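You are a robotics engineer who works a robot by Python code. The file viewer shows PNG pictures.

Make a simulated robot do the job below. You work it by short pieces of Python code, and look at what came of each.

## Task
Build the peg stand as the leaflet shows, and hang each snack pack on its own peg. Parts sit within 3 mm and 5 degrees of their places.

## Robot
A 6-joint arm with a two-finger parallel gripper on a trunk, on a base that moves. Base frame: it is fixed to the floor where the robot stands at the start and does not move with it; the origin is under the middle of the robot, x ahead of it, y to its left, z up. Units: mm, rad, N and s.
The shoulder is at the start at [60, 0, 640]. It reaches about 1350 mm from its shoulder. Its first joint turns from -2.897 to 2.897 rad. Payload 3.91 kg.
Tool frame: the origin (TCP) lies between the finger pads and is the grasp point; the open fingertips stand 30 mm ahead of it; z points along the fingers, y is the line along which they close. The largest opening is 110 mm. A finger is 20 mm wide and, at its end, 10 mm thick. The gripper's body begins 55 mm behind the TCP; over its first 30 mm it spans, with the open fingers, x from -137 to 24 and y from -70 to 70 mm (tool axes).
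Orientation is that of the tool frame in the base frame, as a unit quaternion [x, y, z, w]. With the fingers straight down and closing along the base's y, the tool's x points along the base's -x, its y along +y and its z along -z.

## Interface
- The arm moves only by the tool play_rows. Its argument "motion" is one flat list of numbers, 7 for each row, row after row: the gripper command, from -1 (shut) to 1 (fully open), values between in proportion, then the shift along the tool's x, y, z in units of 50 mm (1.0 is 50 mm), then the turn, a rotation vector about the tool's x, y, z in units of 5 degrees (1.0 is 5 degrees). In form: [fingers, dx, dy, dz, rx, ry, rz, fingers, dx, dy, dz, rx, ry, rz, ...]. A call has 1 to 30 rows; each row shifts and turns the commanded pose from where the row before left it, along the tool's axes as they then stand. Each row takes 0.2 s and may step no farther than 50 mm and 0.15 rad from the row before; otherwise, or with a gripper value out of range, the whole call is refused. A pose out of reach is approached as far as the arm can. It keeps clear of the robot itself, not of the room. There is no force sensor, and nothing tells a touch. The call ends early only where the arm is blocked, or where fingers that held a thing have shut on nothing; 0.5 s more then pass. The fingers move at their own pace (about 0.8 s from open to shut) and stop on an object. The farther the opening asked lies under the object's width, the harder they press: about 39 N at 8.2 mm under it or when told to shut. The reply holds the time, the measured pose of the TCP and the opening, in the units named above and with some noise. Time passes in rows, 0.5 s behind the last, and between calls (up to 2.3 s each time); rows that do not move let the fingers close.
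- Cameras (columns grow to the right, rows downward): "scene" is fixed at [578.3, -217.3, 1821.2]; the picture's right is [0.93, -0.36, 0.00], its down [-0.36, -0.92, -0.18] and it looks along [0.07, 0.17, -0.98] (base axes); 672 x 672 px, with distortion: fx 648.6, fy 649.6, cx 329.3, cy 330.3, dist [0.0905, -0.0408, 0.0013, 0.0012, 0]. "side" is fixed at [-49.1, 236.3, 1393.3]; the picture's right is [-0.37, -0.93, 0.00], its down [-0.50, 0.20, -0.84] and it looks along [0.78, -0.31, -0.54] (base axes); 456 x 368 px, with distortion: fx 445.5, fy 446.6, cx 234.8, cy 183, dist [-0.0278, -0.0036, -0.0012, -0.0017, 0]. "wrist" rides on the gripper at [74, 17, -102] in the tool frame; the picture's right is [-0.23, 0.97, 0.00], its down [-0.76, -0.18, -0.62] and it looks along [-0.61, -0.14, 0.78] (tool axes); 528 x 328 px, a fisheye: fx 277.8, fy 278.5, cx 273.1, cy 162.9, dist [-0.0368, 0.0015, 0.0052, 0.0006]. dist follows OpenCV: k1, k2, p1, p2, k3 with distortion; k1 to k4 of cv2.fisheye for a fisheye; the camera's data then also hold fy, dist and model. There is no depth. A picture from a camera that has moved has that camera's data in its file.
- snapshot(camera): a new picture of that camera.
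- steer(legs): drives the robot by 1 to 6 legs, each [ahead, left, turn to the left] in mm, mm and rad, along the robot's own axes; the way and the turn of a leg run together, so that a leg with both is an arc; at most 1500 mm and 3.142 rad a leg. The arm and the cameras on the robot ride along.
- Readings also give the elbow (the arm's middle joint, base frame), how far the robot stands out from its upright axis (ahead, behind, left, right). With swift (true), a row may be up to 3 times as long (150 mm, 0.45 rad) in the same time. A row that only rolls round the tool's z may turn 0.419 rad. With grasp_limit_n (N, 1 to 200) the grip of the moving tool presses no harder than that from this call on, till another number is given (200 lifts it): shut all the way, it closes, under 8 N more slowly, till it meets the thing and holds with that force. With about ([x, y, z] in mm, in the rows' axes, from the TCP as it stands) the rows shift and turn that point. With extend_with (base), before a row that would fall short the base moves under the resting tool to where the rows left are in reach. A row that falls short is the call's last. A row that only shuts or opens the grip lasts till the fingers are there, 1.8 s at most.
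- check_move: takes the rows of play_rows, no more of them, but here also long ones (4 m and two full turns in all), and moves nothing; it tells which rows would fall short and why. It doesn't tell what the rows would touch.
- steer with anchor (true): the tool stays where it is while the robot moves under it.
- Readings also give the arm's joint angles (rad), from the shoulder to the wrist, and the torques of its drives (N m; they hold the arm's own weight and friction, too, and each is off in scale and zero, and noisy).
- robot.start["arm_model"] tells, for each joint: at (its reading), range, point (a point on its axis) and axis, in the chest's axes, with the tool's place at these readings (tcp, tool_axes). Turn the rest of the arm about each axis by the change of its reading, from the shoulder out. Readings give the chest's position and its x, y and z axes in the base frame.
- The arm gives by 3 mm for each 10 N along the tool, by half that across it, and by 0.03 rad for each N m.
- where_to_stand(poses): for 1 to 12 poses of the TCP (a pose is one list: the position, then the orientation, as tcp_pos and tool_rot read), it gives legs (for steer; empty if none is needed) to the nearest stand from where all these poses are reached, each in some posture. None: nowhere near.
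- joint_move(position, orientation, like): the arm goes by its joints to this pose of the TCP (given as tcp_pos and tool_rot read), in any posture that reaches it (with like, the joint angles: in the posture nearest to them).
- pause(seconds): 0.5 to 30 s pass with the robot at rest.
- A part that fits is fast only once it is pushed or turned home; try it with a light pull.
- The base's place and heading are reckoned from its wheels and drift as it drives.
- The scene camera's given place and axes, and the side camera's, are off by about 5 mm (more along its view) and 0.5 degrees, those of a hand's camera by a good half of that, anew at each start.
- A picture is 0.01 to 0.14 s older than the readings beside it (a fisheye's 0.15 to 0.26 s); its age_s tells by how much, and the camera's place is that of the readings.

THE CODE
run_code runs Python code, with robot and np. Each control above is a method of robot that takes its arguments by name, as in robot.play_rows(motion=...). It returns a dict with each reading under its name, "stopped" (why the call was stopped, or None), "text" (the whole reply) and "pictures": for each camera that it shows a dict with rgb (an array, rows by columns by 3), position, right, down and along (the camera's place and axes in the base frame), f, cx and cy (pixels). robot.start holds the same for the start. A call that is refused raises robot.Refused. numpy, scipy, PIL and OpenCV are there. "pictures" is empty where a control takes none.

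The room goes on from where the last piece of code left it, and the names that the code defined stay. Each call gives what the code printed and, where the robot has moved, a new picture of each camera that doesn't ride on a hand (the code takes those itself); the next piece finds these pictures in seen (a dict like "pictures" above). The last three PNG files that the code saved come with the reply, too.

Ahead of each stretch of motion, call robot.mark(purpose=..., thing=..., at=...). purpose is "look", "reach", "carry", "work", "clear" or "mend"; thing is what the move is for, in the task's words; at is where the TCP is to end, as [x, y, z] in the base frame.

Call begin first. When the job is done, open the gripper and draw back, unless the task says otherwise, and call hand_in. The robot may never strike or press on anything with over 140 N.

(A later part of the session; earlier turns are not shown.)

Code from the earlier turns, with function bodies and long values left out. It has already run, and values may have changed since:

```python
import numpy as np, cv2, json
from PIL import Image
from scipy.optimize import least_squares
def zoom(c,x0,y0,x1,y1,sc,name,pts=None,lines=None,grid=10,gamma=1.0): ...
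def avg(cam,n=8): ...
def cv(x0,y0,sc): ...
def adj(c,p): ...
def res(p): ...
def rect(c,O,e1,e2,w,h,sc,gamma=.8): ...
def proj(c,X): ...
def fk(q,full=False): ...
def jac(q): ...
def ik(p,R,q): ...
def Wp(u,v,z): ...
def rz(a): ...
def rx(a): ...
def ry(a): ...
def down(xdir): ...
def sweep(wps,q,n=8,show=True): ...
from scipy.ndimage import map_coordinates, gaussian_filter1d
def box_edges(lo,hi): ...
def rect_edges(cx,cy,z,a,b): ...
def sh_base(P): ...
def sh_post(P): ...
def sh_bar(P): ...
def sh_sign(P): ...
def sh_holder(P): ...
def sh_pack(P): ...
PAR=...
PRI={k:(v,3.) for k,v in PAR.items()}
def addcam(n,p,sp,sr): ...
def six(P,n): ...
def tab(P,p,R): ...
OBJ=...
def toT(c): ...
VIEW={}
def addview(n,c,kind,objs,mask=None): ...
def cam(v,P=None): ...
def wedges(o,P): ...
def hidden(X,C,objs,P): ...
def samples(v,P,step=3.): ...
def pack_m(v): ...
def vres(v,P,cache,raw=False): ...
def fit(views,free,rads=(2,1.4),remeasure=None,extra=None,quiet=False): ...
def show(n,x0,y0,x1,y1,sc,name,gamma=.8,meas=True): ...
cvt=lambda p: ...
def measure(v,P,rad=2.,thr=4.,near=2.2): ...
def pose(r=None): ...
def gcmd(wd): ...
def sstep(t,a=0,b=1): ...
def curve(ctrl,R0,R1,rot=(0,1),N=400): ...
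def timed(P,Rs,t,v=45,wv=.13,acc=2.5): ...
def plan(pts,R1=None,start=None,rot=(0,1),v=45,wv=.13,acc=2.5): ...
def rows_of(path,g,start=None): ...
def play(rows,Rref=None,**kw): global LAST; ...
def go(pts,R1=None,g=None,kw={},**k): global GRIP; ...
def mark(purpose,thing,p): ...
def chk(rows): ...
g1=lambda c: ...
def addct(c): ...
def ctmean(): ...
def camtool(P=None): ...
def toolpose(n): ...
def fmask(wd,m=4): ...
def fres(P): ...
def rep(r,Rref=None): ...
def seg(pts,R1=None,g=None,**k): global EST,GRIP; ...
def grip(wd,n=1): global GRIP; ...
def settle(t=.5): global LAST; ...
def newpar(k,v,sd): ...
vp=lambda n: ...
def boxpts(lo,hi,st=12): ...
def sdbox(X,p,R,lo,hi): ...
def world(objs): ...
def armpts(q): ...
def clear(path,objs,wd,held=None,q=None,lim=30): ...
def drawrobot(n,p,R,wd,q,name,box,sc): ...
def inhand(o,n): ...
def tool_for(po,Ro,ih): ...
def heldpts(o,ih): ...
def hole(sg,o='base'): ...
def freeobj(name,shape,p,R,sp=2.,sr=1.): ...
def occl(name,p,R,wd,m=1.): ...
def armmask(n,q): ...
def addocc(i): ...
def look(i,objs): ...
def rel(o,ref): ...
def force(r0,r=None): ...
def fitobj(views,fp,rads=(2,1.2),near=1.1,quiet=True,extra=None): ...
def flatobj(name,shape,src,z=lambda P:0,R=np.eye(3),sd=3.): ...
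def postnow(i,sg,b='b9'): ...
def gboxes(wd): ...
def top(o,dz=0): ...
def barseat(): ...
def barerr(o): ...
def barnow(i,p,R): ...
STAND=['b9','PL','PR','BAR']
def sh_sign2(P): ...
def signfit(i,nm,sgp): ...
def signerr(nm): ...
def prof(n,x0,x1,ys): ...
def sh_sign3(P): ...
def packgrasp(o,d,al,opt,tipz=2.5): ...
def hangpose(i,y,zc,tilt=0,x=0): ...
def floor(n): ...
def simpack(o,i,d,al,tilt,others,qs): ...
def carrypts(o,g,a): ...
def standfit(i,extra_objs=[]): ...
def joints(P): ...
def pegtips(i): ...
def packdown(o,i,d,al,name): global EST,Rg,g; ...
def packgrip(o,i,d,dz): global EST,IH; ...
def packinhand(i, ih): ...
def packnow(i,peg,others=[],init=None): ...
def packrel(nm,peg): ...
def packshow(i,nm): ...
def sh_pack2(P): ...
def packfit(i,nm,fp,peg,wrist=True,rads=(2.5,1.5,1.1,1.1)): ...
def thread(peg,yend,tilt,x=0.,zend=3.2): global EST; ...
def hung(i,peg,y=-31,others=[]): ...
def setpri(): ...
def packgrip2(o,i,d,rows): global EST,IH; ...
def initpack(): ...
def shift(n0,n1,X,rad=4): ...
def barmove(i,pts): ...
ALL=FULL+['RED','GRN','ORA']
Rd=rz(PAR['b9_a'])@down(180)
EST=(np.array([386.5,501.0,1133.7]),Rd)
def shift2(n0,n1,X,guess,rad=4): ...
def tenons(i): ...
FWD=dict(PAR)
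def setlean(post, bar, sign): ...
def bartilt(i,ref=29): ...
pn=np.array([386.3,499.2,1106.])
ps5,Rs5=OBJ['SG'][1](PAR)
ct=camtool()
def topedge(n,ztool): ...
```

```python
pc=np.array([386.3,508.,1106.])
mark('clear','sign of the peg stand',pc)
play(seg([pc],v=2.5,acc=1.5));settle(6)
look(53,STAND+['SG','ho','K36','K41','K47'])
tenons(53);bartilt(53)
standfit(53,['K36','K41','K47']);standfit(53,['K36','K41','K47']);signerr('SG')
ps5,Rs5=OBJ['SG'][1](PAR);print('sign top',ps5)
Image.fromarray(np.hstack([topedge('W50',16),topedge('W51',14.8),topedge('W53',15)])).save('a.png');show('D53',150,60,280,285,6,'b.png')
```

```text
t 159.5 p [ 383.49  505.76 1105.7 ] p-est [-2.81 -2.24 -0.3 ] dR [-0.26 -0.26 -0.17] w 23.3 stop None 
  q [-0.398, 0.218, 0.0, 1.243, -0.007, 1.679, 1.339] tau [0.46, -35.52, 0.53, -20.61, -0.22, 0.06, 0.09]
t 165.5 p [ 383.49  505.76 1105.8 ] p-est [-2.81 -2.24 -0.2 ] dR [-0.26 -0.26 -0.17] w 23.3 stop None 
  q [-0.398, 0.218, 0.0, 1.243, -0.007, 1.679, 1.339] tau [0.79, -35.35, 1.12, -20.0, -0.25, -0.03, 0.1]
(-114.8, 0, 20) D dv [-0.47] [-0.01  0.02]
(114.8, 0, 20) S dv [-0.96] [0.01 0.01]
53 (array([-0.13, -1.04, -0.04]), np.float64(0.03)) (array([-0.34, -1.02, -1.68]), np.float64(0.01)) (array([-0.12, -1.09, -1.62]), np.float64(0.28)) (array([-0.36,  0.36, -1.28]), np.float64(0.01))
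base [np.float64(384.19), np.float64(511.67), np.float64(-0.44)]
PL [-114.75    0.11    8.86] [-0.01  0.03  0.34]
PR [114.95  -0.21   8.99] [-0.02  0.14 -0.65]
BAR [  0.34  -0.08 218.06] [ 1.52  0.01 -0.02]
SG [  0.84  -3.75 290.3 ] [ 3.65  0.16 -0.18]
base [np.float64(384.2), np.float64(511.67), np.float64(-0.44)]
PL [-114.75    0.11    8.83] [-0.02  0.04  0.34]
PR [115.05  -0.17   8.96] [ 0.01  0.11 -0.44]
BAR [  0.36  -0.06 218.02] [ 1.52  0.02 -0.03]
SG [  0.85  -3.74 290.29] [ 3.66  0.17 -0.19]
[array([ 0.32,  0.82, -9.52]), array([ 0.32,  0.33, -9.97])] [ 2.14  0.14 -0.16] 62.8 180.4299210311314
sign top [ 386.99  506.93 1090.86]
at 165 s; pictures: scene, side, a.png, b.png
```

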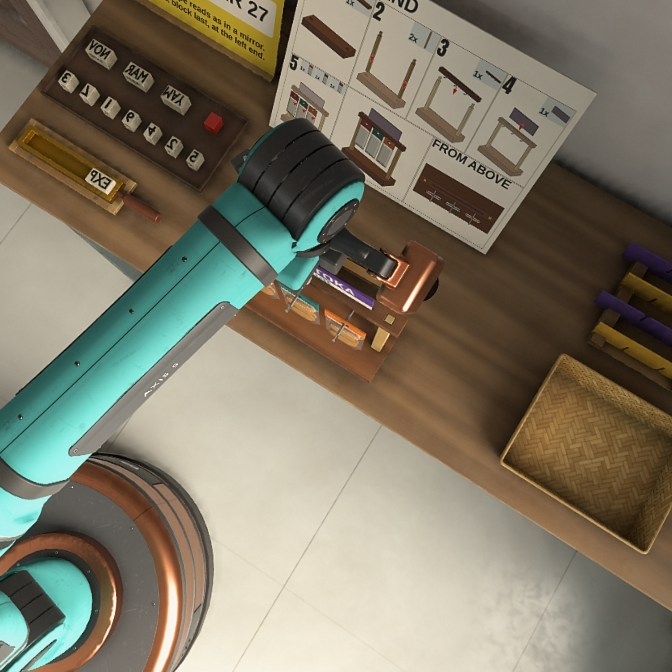

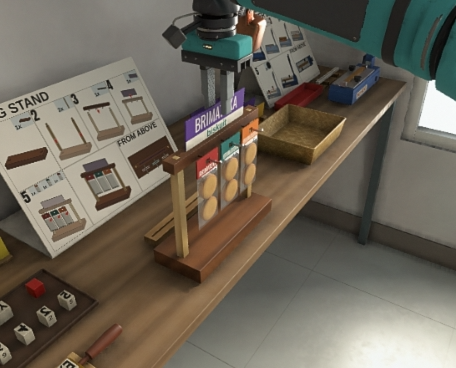

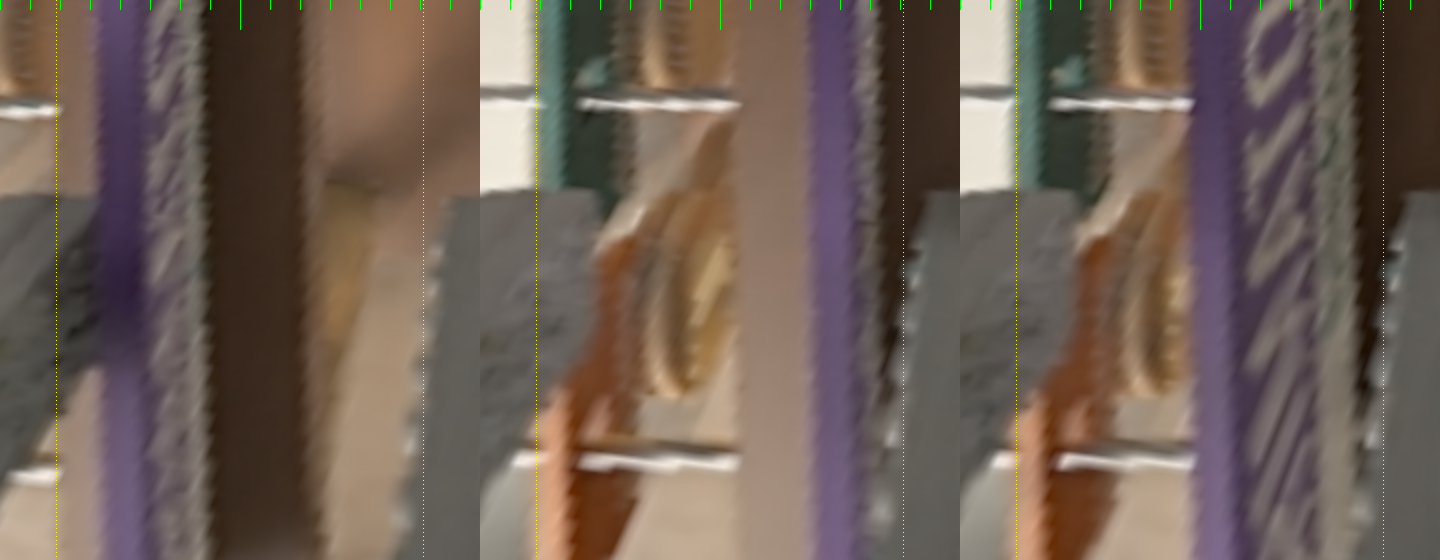

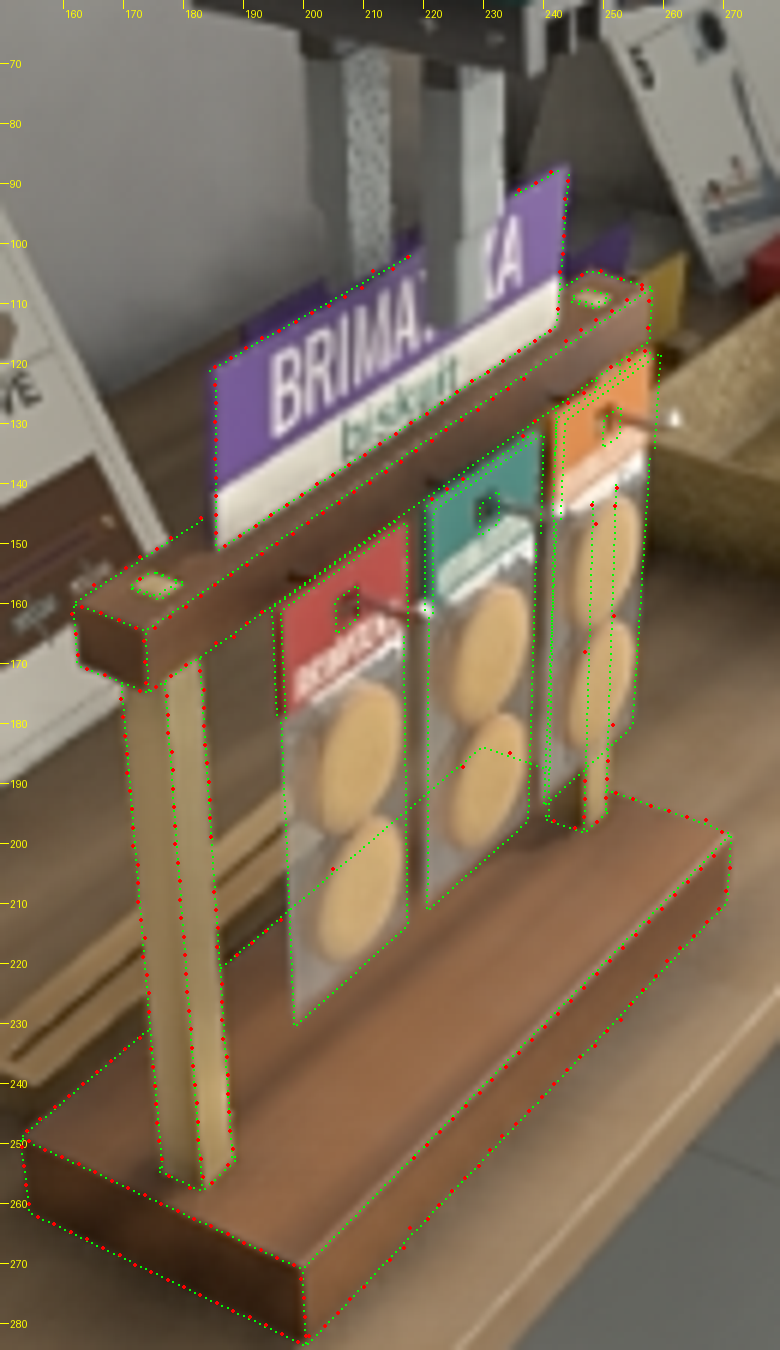

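```python
pn=pc+[0,12.9,0];park=np.array([420,320,1165.])
away=[pn+[0,-9,2],pn+[0,-11,35],pn+[0,-14,75],[400,440,1180],park]
clear(plan(away,start=(pn+[0,-3,0],Rd)),ALL,24,lim=40)
mark('mend','sign of the peg stand',pn)
path=[(pc+[0,d,0],Rd,0) for d in(1.5,4,6.5,8.5,9.8,10.8,11.6,12.3,12.9,12.9)];rows=rows_of(path,24,EST);EST=path[-1][:2];play(rows)
mark('clear','sign of the peg stand',park)
path=[(pn+[0,-d,0],Rd,0) for d in(.5,1.1,1.9,3)];rows=rows_of(path,24,EST);EST=path[-1][:2]
rows+=seg(away,g=lambda t:24+86*float(sstep(np.array(t),.15,.8)),v=35,acc=3);print(np.round(np.array(rows)[:9,:4]*[1,50,50,50],1));chk(rows)
play(rows);settle(3)
look(54,STAND+['SG','ho','K36','K41','K47'])
tenons(54);bartilt(54)
setlean(0,1.5,2.2);PAR['SG.0']=FWD['SG.0'];PAR['SG.2']=FWD['SG.2'];PRI['BAR.3']=(PAR['BAR.3'],.1)
standfit(54,['K36','K41','K47']);standfit(54,['K36','K41','K47']);signerr('SG')
show('S54',205,200,420,390,6,'a.png');show('D54',150,60,280,285,6,'b.png')
```

```text
rows 8 margin 0.20 step 0.09 [-0.25 -0.05  0.    1.45  0.    1.74  1.19] [((5.4, 0.05), ('f-', 'SG0')), ((15.4, 0.05), ('f+', 'SG0')), ((23.5, 0.05), ('F-', 'SG0')), ((27.6, 0.05), ('F+', 'SG0'))]
t 167.5 p [ 383.65  518.64 1105.5 ] p-est [-2.65 -2.26 -0.5 ] dR [-0.26 -0.26 -0.17] w 23.3 stop None 
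  q [-0.403, 0.241, 0.0, 1.213, -0.007, 1.686, 1.342] tau [0.82, -35.14, 0.64, -20.44, -0.12, 0.01, 0.12]
[[ -0.6  -0.   -0.5   0. ]
 [ -0.6  -0.   -0.6   0. ]
 [ -0.6  -0.   -0.8   0. ]
 [ -0.6  -0.   -1.1   0. ]
 [ -0.6  -0.   -4.7  -6.7]
 [ -0.6  -0.   -2.8 -19.4]
 [ -0.5  -0.7  -5.2 -30.2]
 [ -0.2  -5.7 -28.2 -14.9]
 [  0.3  -6.5 -33.   -0.4]]
14 every row is in reach
t 170.8 p [ 417.87  318.88 1166.8 ] p-est [-2.13 -1.12  1.8 ] dR [-0.26 -0.26 -0.17] w 109.7 stop None 
  q [-0.257, -0.056, 0.0, 1.457, -0.005, 1.738, 1.197] tau [0.63, -20.33, 0.67, -19.67, -0.24, 0.09, 0.17]
t 173.8 p [ 417.73  318.86 1166.9 ] p-est [-2.27 -1.14  1.9 ] dR [-0.26 -0.26 -0.17] w 109.7 stop None 
  q [-0.257, -0.056, 0.0, 1.457, -0.007, 1.74, 1.197] tau [0.64, -19.55, 1.48, -19.8, -0.22, 0.02, 0.2]
(-114.8, 0, 20) D dv [-1.17] [-0.01  0.02]
(114.8, 0, 20) S dv [-1.65] [0. 0.]
54 (array([-0.43, -0.84,  0.16]), np.float64(0.79)) (array([-0.28, -1.78, -1.95]), np.float64(0.11)) (array([-0.18, -1.62, -1.75]), np.float64(0.03)) (array([-0.39, -0.28, -1.49]), np.float64(0.2))
base [np.float64(384.25), np.float64(511.8), np.float64(-0.42)]
PL [-114.65    0.24    8.71] [0.2  0.01 0.43]
PR [115.11  -0.17   9.03] [ 0.45  0.1  -0.08]
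BAR [  0.36  -0.98 218.1 ] [ 1.6  -0.04 -0.23]
SG [  0.95  -4.3  290.62] [ 3.28  0.08 -0.24]
base [np.float64(384.28), np.float64(511.8), np.float64(-0.43)]
PL [-114.66    0.25    8.74] [ 0.21 -0.    0.46]
PR [114.96  -0.21   9.03] [ 0.42  0.14 -0.28]
BAR [  0.25  -1.04 218.15] [ 1.6  -0.03 -0.2 ]
SG [ -0.22  -5.28 291.32] [ 3.87 -0.11 -0.21]
[array([-0.33,  0.31, -8.95]), array([-0.33,  0.28, -8.68])] [ 2.27 -0.08 -0.01] 62.8 180.4299210311314
at 174 s; pictures: scene, side, a.png, b.png
```

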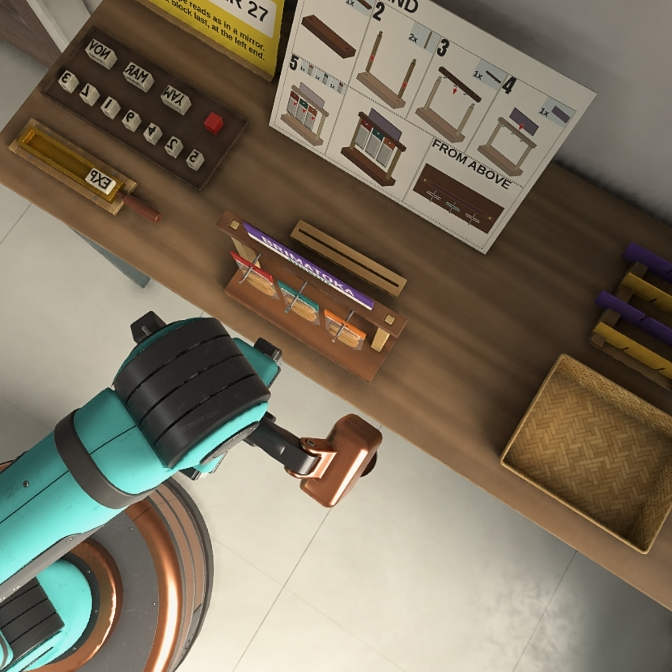

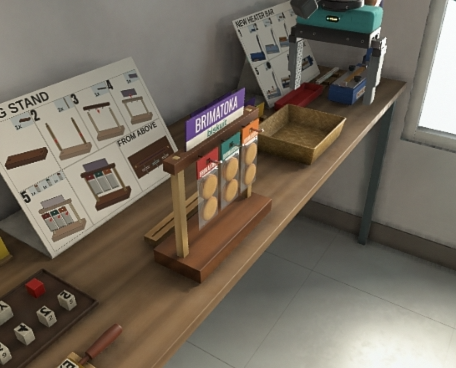

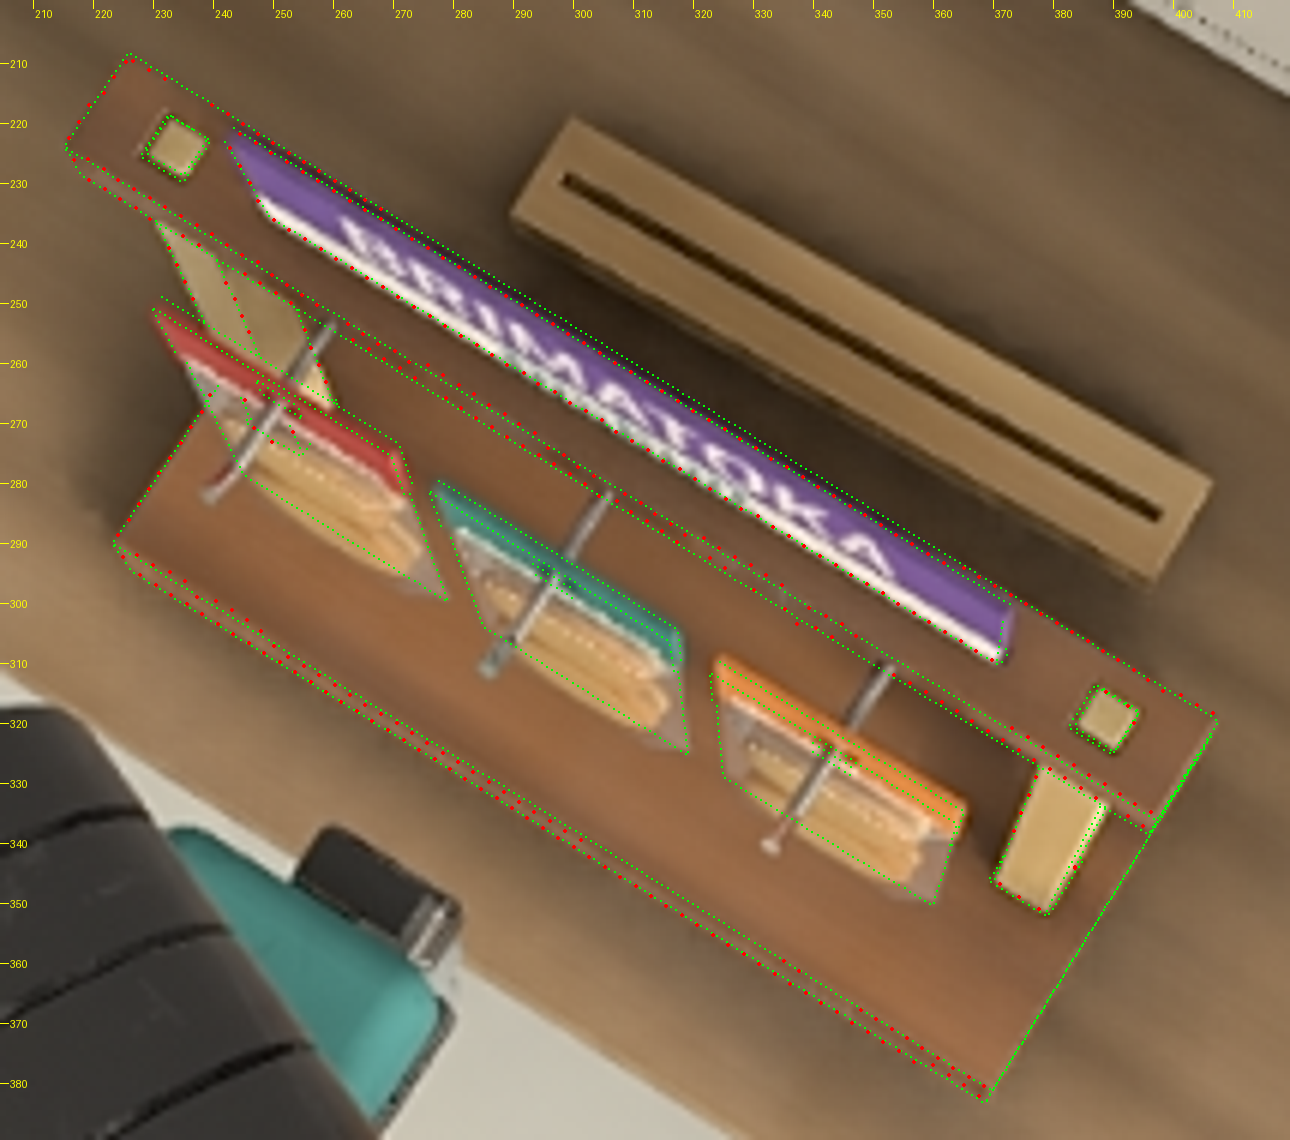

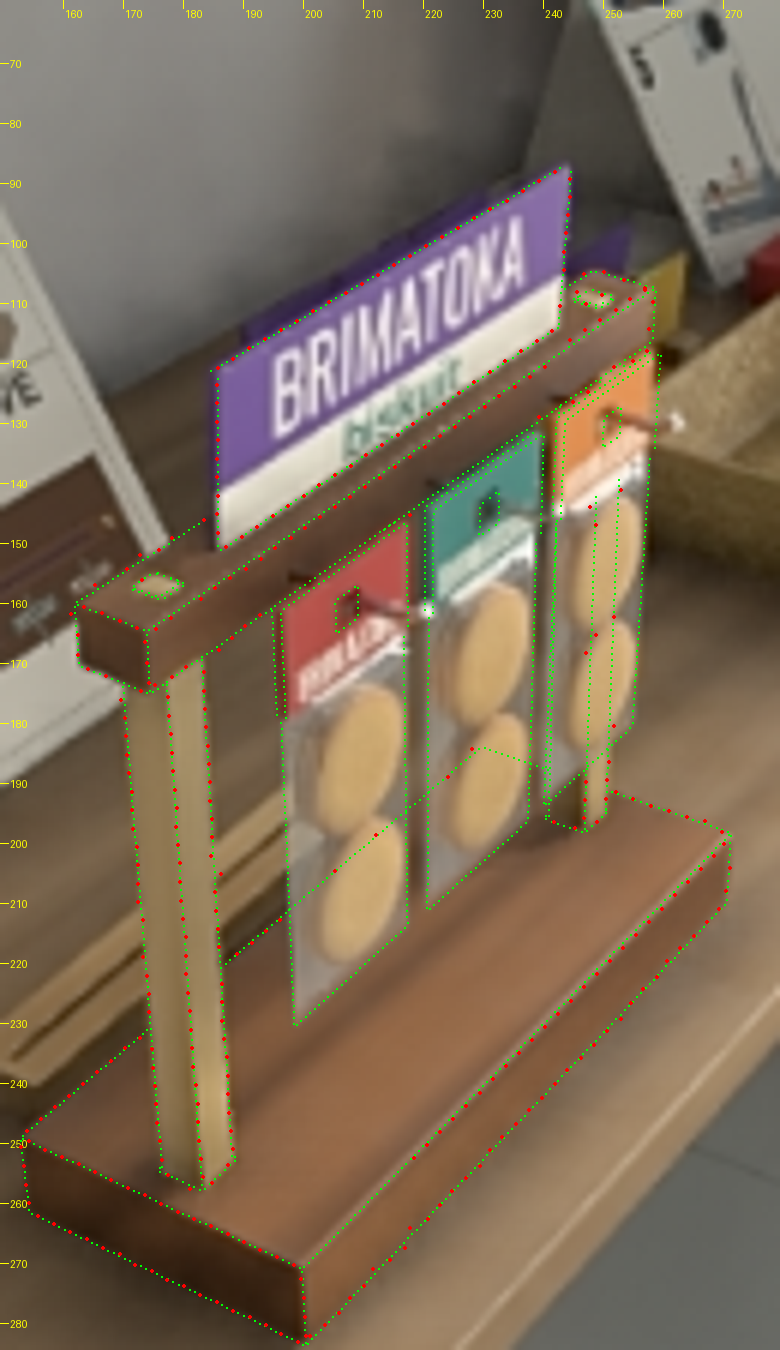

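```python
settle(15)
look(55,STAND+['SG','ho','K36','K41','K47'])
tenons(55);bartilt(55)
psn,Rsn=OBJ['SG'][1](PAR)
def signshift(i,j):
    o=[]
    for x in[(-90,0,0),(90,0,0),(-55,-1.5,-15),(-90,0,-36),(90,0,-36)]:
        X=psn+Rsn@x;c=cam(f'D{i}');uv=shift2(f'D{i}',f'D{j}',X,[-2,0,2,4,6]);so=least_squares(lambda d:proj(c,X+[0,d[0],0])[0]-uv,[0.]);o.append(round(so.x[0],2))
    print('sign',i,'->',j,o)
for j in(29,40,51,52,53,55):signshift(54,j)
for x in[(-90,0,0),(90,0,0),(-90,0,-50),(90,0,-50)]:
    X=psn+Rsn@x;c=cam('S54')
    print(x,[np.round(least_squares(lambda d:proj(c,X+[0,d[0],0])[0]-shift2('S54',f'S{j}',X,[0,2,4]),[0.]).x,2) for j in(29,55)])
```

```text
t 188.8 p [ 417.73  318.86 1166.9 ] p-est [-2.27 -1.14  1.9 ] dR [-0.26 -0.26 -0.17] w 109.7 stop None 
  q [-0.257, -0.056, 0.0, 1.457, -0.007, 1.74, 1.197] tau [0.77, -19.18, 0.63, -19.65, -0.23, 0.02, 0.12]
(-114.8, 0, 20) D dv [-1.16] [-0.01  0.02]
(114.8, 0, 20) S dv [-1.65] [0. 0.]
55 (array([-0.43, -0.85,  0.16]), np.float64(0.79)) (array([-0.28, -1.79, -1.97]), np.float64(0.11)) (array([-0.18, -1.62, -1.74]), np.float64(0.03)) (array([-0.4 , -0.27, -1.5 ]), np.float64(0.22))
sign 54 -> 29 [np.float64(5.43), np.float64(6.02), np.float64(4.94), np.float64(3.09), np.float64(3.96)]
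sign 54 -> 40 [np.float64(5.14), np.float64(6.03), np.float64(4.66), np.float64(2.94), np.float64(3.67)]
sign 54 -> 51 [np.float64(7.22), np.float64(7.59), np.float64(6.21), np.float64(3.32), np.float64(3.81)]
sign 54 -> 52 [np.float64(1.25), np.float64(1.44), np.float64(0.94), np.float64(0.78), np.float64(1.24)]
sign 54 -> 53 [np.float64(1.18), np.float64(0.79), np.float64(0.76), np.float64(0.62), np.float64(1.17)]
sign 54 -> 55 [np.float64(0.0), np.float64(-0.01), np.float64(0.0), np.float64(0.0), np.float64(-0.0)]
(-90, 0, 0) [array([5.57]), array([0.02])]
(90, 0, 0) [array([5.86]), array([0.])]
(-90, 0, -50) [array([3.43]), array([0.])]
(90, 0, -50) [array([4.08]), array([-0.])]
at 189 s; pictures: scene, side
```

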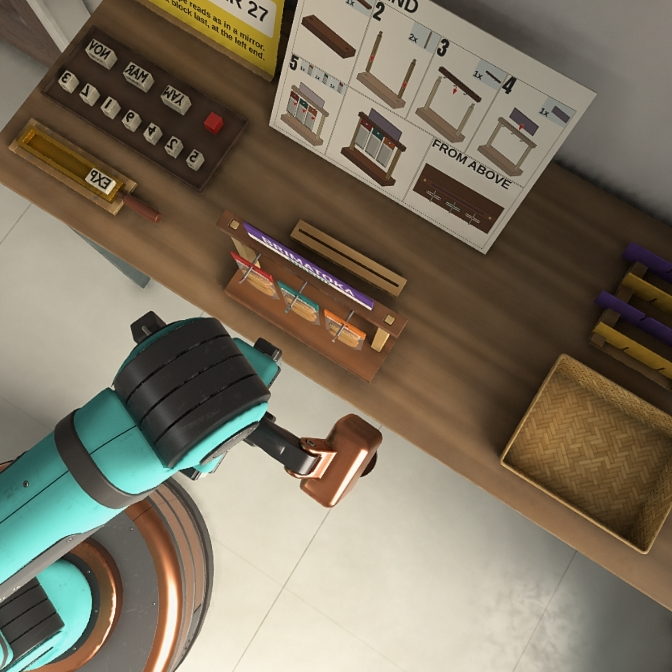

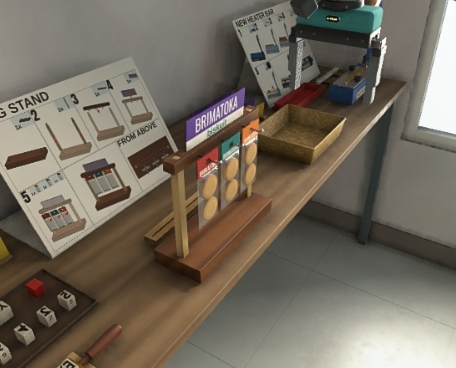

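```python
pin=np.array([386.3,507.3,1111.5]);far=np.array([386.3,529.7,1111.5]);mid=np.array([386.3,514.3,1111.5])
pts=[[400,440,1175],pin+[0,-2,62],pin+[0,0,35],pin]
clear(plan(pts,start=EST,v=35,acc=3),ALL,24,lim=30)
mark('mend','sign and frame of the peg stand',mid)
rows=seg(pts,g=lambda t:110-86*float(sstep(np.array(t),0.05,.7)),v=35,acc=3)+grip(24)
play(rows);print('finger centre',pose()[0][1]+.85)
assert abs(pose()[0][1]+.85-506)<3
rows=seg([far],g=6,v=2.2,acc=1.5)+grip(6)+seg([mid],v=1.5,acc=2.5)
print(len(rows));play(rows);settle(1.)
look(56,STAND+['SG','ho','K36','K41','K47'])
tenons(56);bartilt(56);signshift(54,56);print('finger centre',pose()[0][1]+.85)
Image.fromarray(np.hstack([topedge('W51',14.8),topedge('W56',pose()[0][2]-1091.4)])).resize((1440,840)).save('a.png');zoom(VIEW['D56']['c'],150,60,280,285,6,'b.png')
```

```text
rows 10 margin 0.22 step 0.07 [-0.39  0.23  0.    1.22  0.    1.69  1.33] [((8.7, 0.98), ('f-', 'SG0')), ((11.5, 1.0), ('f+', 'SG0')), ((18.8, 1.0), ('F-', 'SG0')), ((20.5, 1.0), ('F+', 'SG0'))]
t 191.7 p [ 383.45  506.04 1111.8 ] p-est [-2.85 -1.26  0.3 ] dR [-0.31 -0.15 -0.17] w 61.6 stop None 
  q [-0.398, 0.22, 0.0, 1.23, -0.005, 1.693, 1.337] tau [0.36, -35.73, 1.41, -20.05, -0.25, 0.15, 0.29]
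finger centre 506.88861304254135
26
t 197.6 p [ 384.05  512.34 1111.3 ] p-est [-2.25 -1.96 -0.2 ] dR [-0.21 -0.61 -0.17] w 5.1 stop None 
  q [-0.403, 0.23, 0.0, 1.215, -0.012, 1.693, 1.34] tau [0.75, -36.32, 1.21, -20.43, -0.24, 0.23, 0.23]
t 198.6 p [ 384.05  512.34 1111.4 ] p-est [-2.25 -1.96 -0.1 ] dR [-0.21 -0.61 -0.17] w 5.1 stop None 
  q [-0.403, 0.23, 0.0, 1.215, -0.012, 1.693, 1.34] tau [0.55, -35.44, 1.22, -19.69, -0.27, 0.0, 0.22]
(-114.8, 0, 20) D dv [-0.26] [ 0. -0.]
(114.8, 0, 20) S dv [-0.51] [0.04 0.03]
56 (array([-0.11, -0.58, -0.19]), np.float64(0.1)) (array([-0.17, -0.68, -2.02]), np.float64(0.28)) (array([ 0.63,  1.59, -2.42]), np.float64(1.53)) (array([-0.38,  0.64, -0.97]), np.float64(0.05))
sign 54 -> 56 [np.float64(6.84), np.float64(7.07), np.float64(5.7), np.float64(3.3), np.float64(3.66)]
finger centre 513.188296941947
at 199 s; pictures: scene, side, a.png, b.png
```

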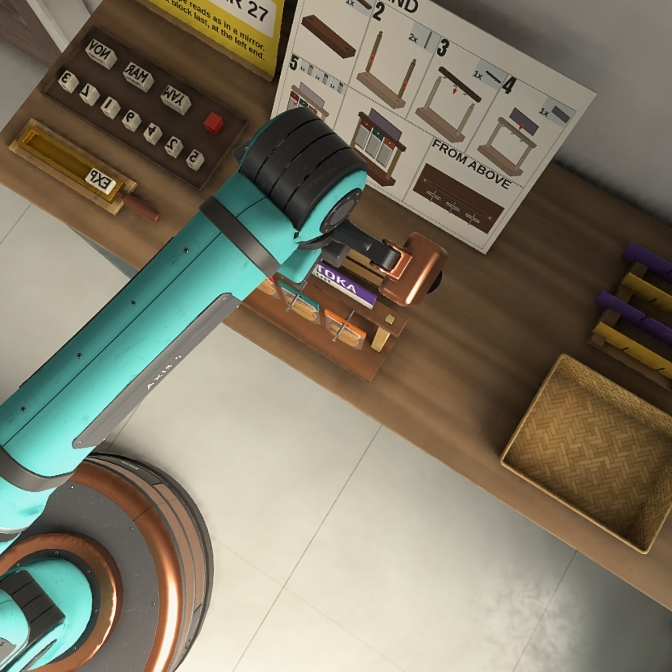

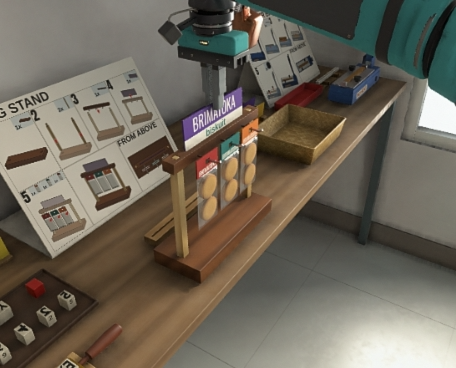

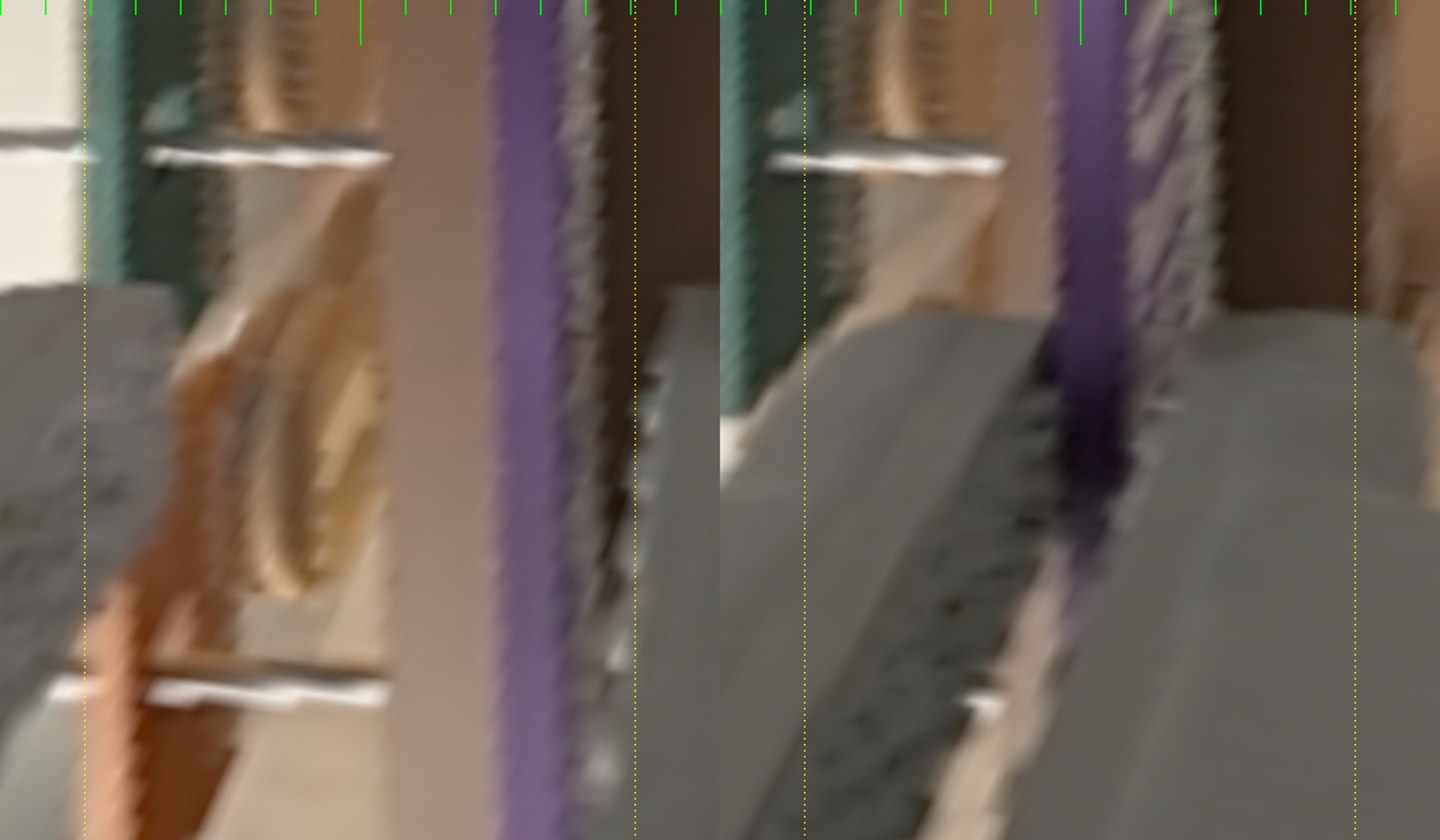

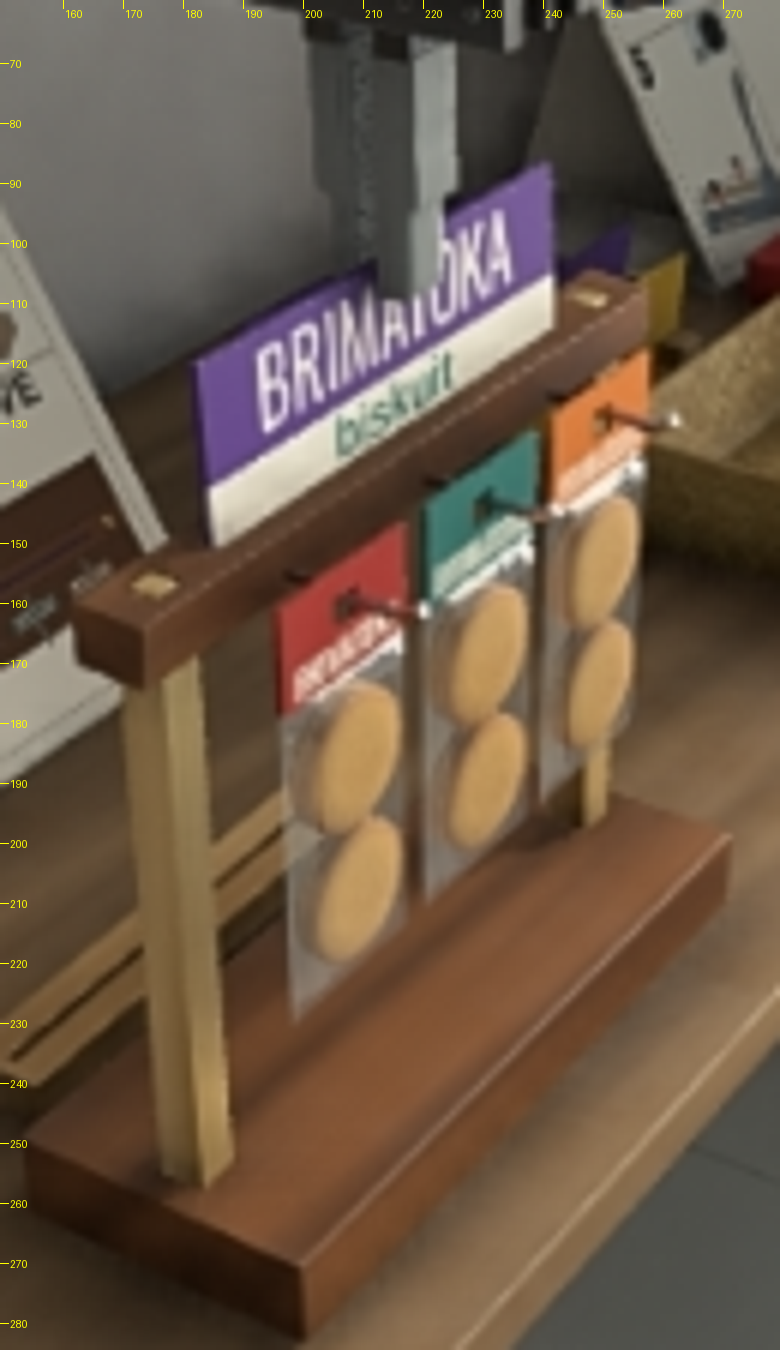

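```python
pn=mid+[0,-4.3,0]
mark('mend','sign of the peg stand',pn)
path=[(mid+[0,-d,0],Rd,0) for d in(.7,1.5,2.2,2.8,3.3,3.7,4.0,4.3)];rows=rows_of(path,6,EST);EST=path[-1][:2]
play(rows);settle(.8)
look(57,STAND+['SG','ho','K36','K41','K47'])
tenons(57);bartilt(57);signshift(54,57);print('finger centre',pose()[0][1]+.85)
Image.fromarray(np.hstack([topedge('W56',20),topedge('W57',pose()[0][2]-1091.4)])).resize((1440,840)).save('a.png');zoom(VIEW['D57']['c'],150,60,280,285,6,'b.png')
```

```text
t 200.4 p [ 382.87  507.6  1110.2 ] p-est [-3.43 -2.4  -1.3 ] dR [-0.21 -0.61 -0.17] w 5.1 stop None 
  q [-0.401, 0.223, 0.0, 1.227, -0.012, 1.689, 1.339] tau [1.28, -35.92, 0.78, -19.79, -0.28, 0.16, 0.16]
t 201.2 p [ 382.87  507.6  1110.2 ] p-est [-3.43 -2.4  -1.3 ] dR [-0.21 -0.61 -0.17] w 5.1 stop None 
  q [-0.401, 0.223, 0.0, 1.227, -0.012, 1.689, 1.339] tau [0.77, -35.93, 1.03, -20.06, -0.15, 0.15, 0.22]
(-114.8, 0, 20) D dv [-0.16] [-0.    0.02]
(114.8, 0, 20) S dv [-0.67] [0.04 0.02]
57 (array([-0.1 , -0.75, -0.19]), np.float64(0.08)) (array([-0.17, -0.84, -2.28]), np.float64(0.28)) (array([ 0.95,  1.74, -2.42]), np.float64(1.79)) (array([-0.07,  0.16, -0.61]), np.float64(0.4))
sign 54 -> 57 [np.float64(2.29), np.float64(2.21), np.float64(1.84), np.float64(1.17), np.float64(1.71)]
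finger centre 508.44891755063594
at 201 s; pictures: scene, side, a.png, b.png
```

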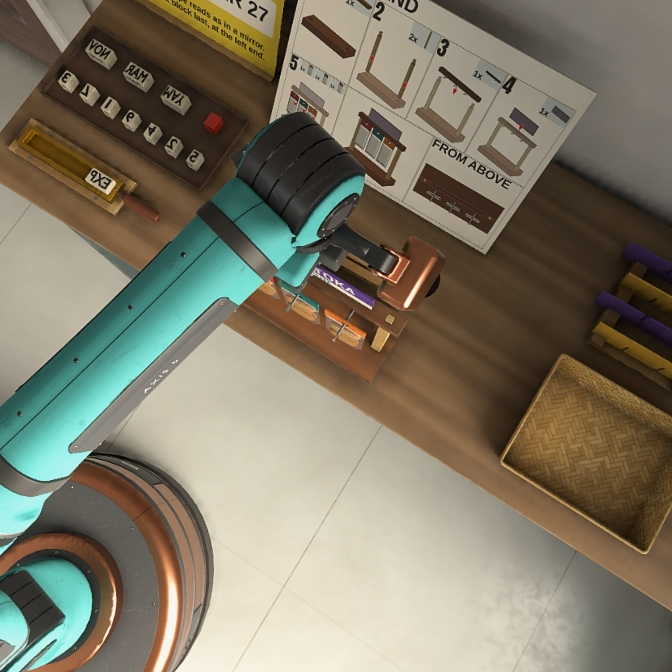

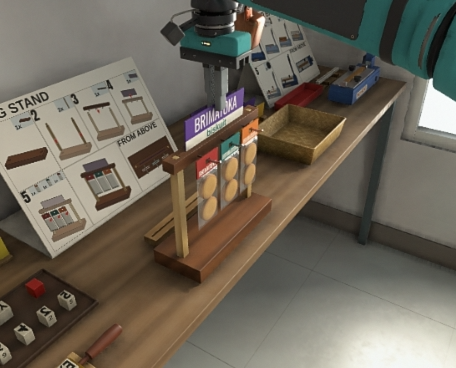

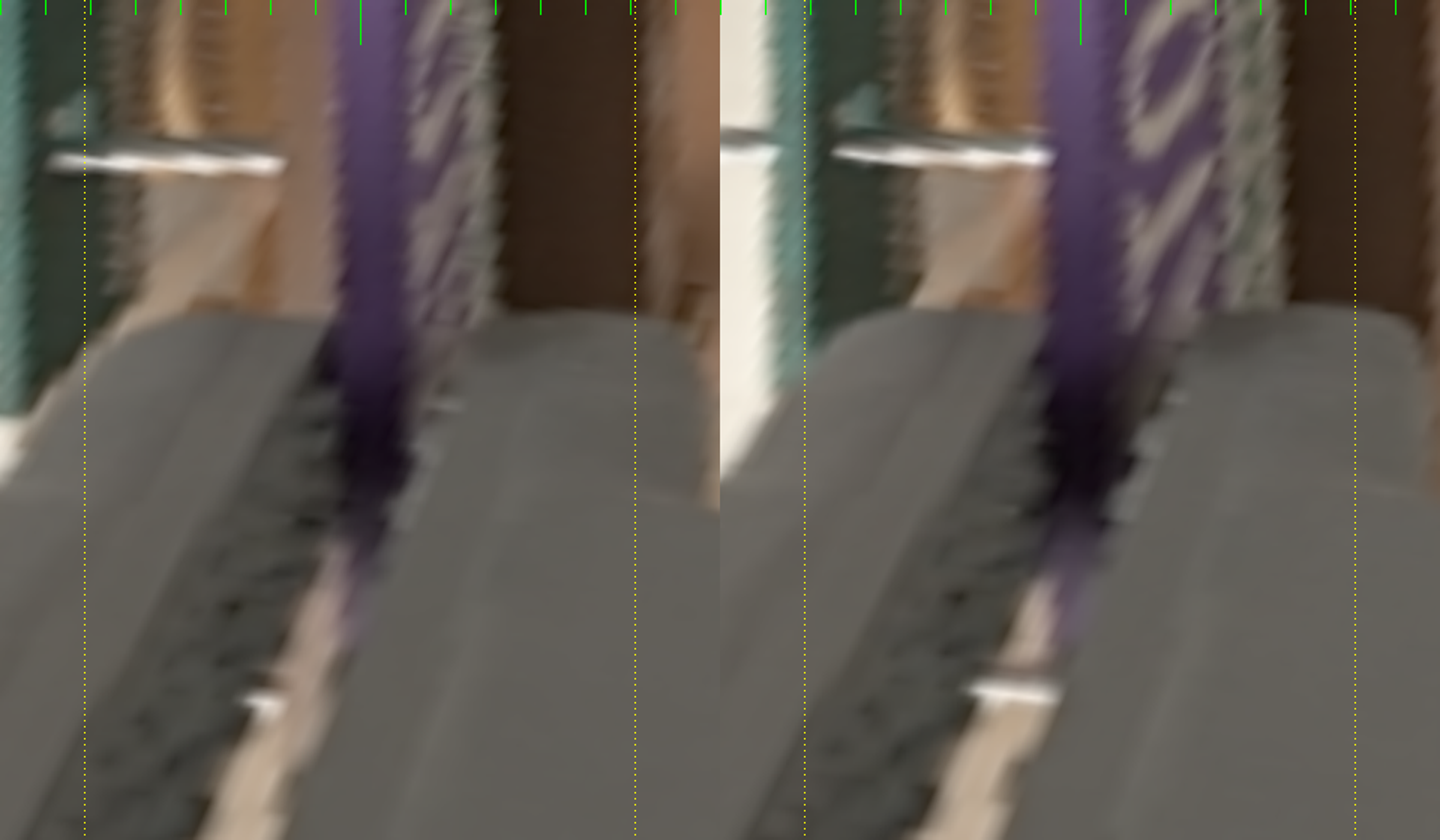

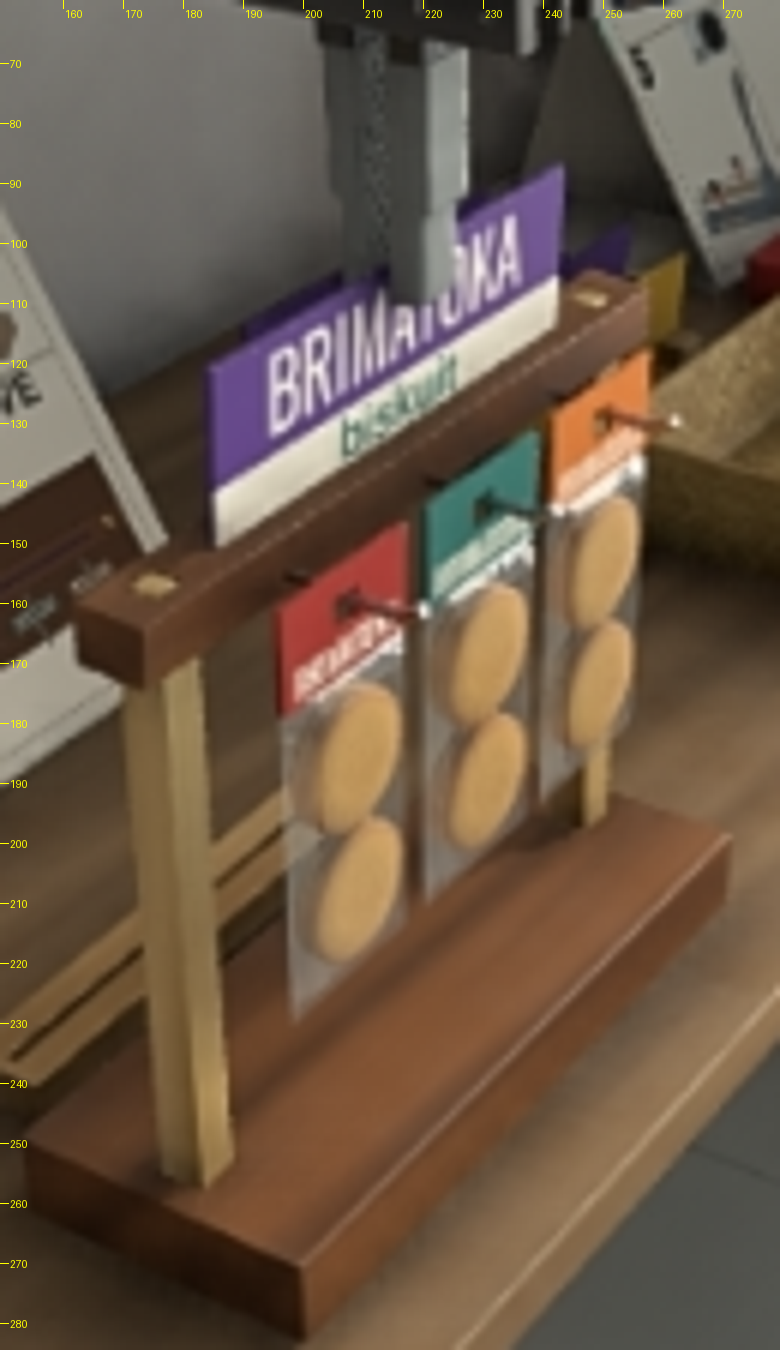

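```python
mark('clear','sign of the peg stand',park)
play(grip(40));settle(1.)
look(58,STAND+['SG','ho','K36','K41','K47'])
tenons(58);bartilt(58);signshift(54,58);signshift(57,58)
Image.fromarray(np.hstack([topedge('W57',18.8),topedge('W58',pose()[0][2]-1091.4)])).resize((1440,840)).save('a.png')
```

```text
t 201.7 p [ 383.53  507.48 1112.1 ] p-est [-2.77 -2.52  0.6 ] dR [ 0.2  -0.41 -0.07] w 40.4 stop None 
  q [-0.398, 0.22, 0.0, 1.23, -0.007, 1.684, 1.339] tau [0.98, -35.97, 0.6, -19.62, -0.04, -0.15, 0.09]
t 202.7 p [ 383.53  507.48 1112.  ] p-est [-2.77 -2.52  0.5 ] dR [ 0.2  -0.41 -0.07] w 40.4 stop None 
  q [-0.398, 0.22, 0.0, 1.23, -0.007, 1.684, 1.339] tau [0.82, -35.69, 1.27, -20.23, -0.11, -0.02, 0.22]
(-114.8, 0, 20) D dv [-0.55] [-0.    0.01]
(114.8, 0, 20) S dv [-0.94] [0.01 0.01]
58 (array([-0.15, -0.98, -0.1 ]), np.float64(0.06)) (array([-0.26, -0.92, -2.81]), np.float64(0.25)) (array([ 0.01, -0.83, -2.  ]), np.float64(0.5)) (array([-0.07,  0.26, -0.58]), np.float64(0.19))
sign 54 -> 58 [np.float64(1.74), np.float64(1.64), np.float64(1.05), np.float64(0.78), np.float64(1.3)]
sign 57 -> 58 [np.float64(-0.37), np.float64(-0.64), np.float64(-0.65), np.float64(-0.36), np.float64(-0.4)]
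at 203 s; pictures: scene, side, a.png
```

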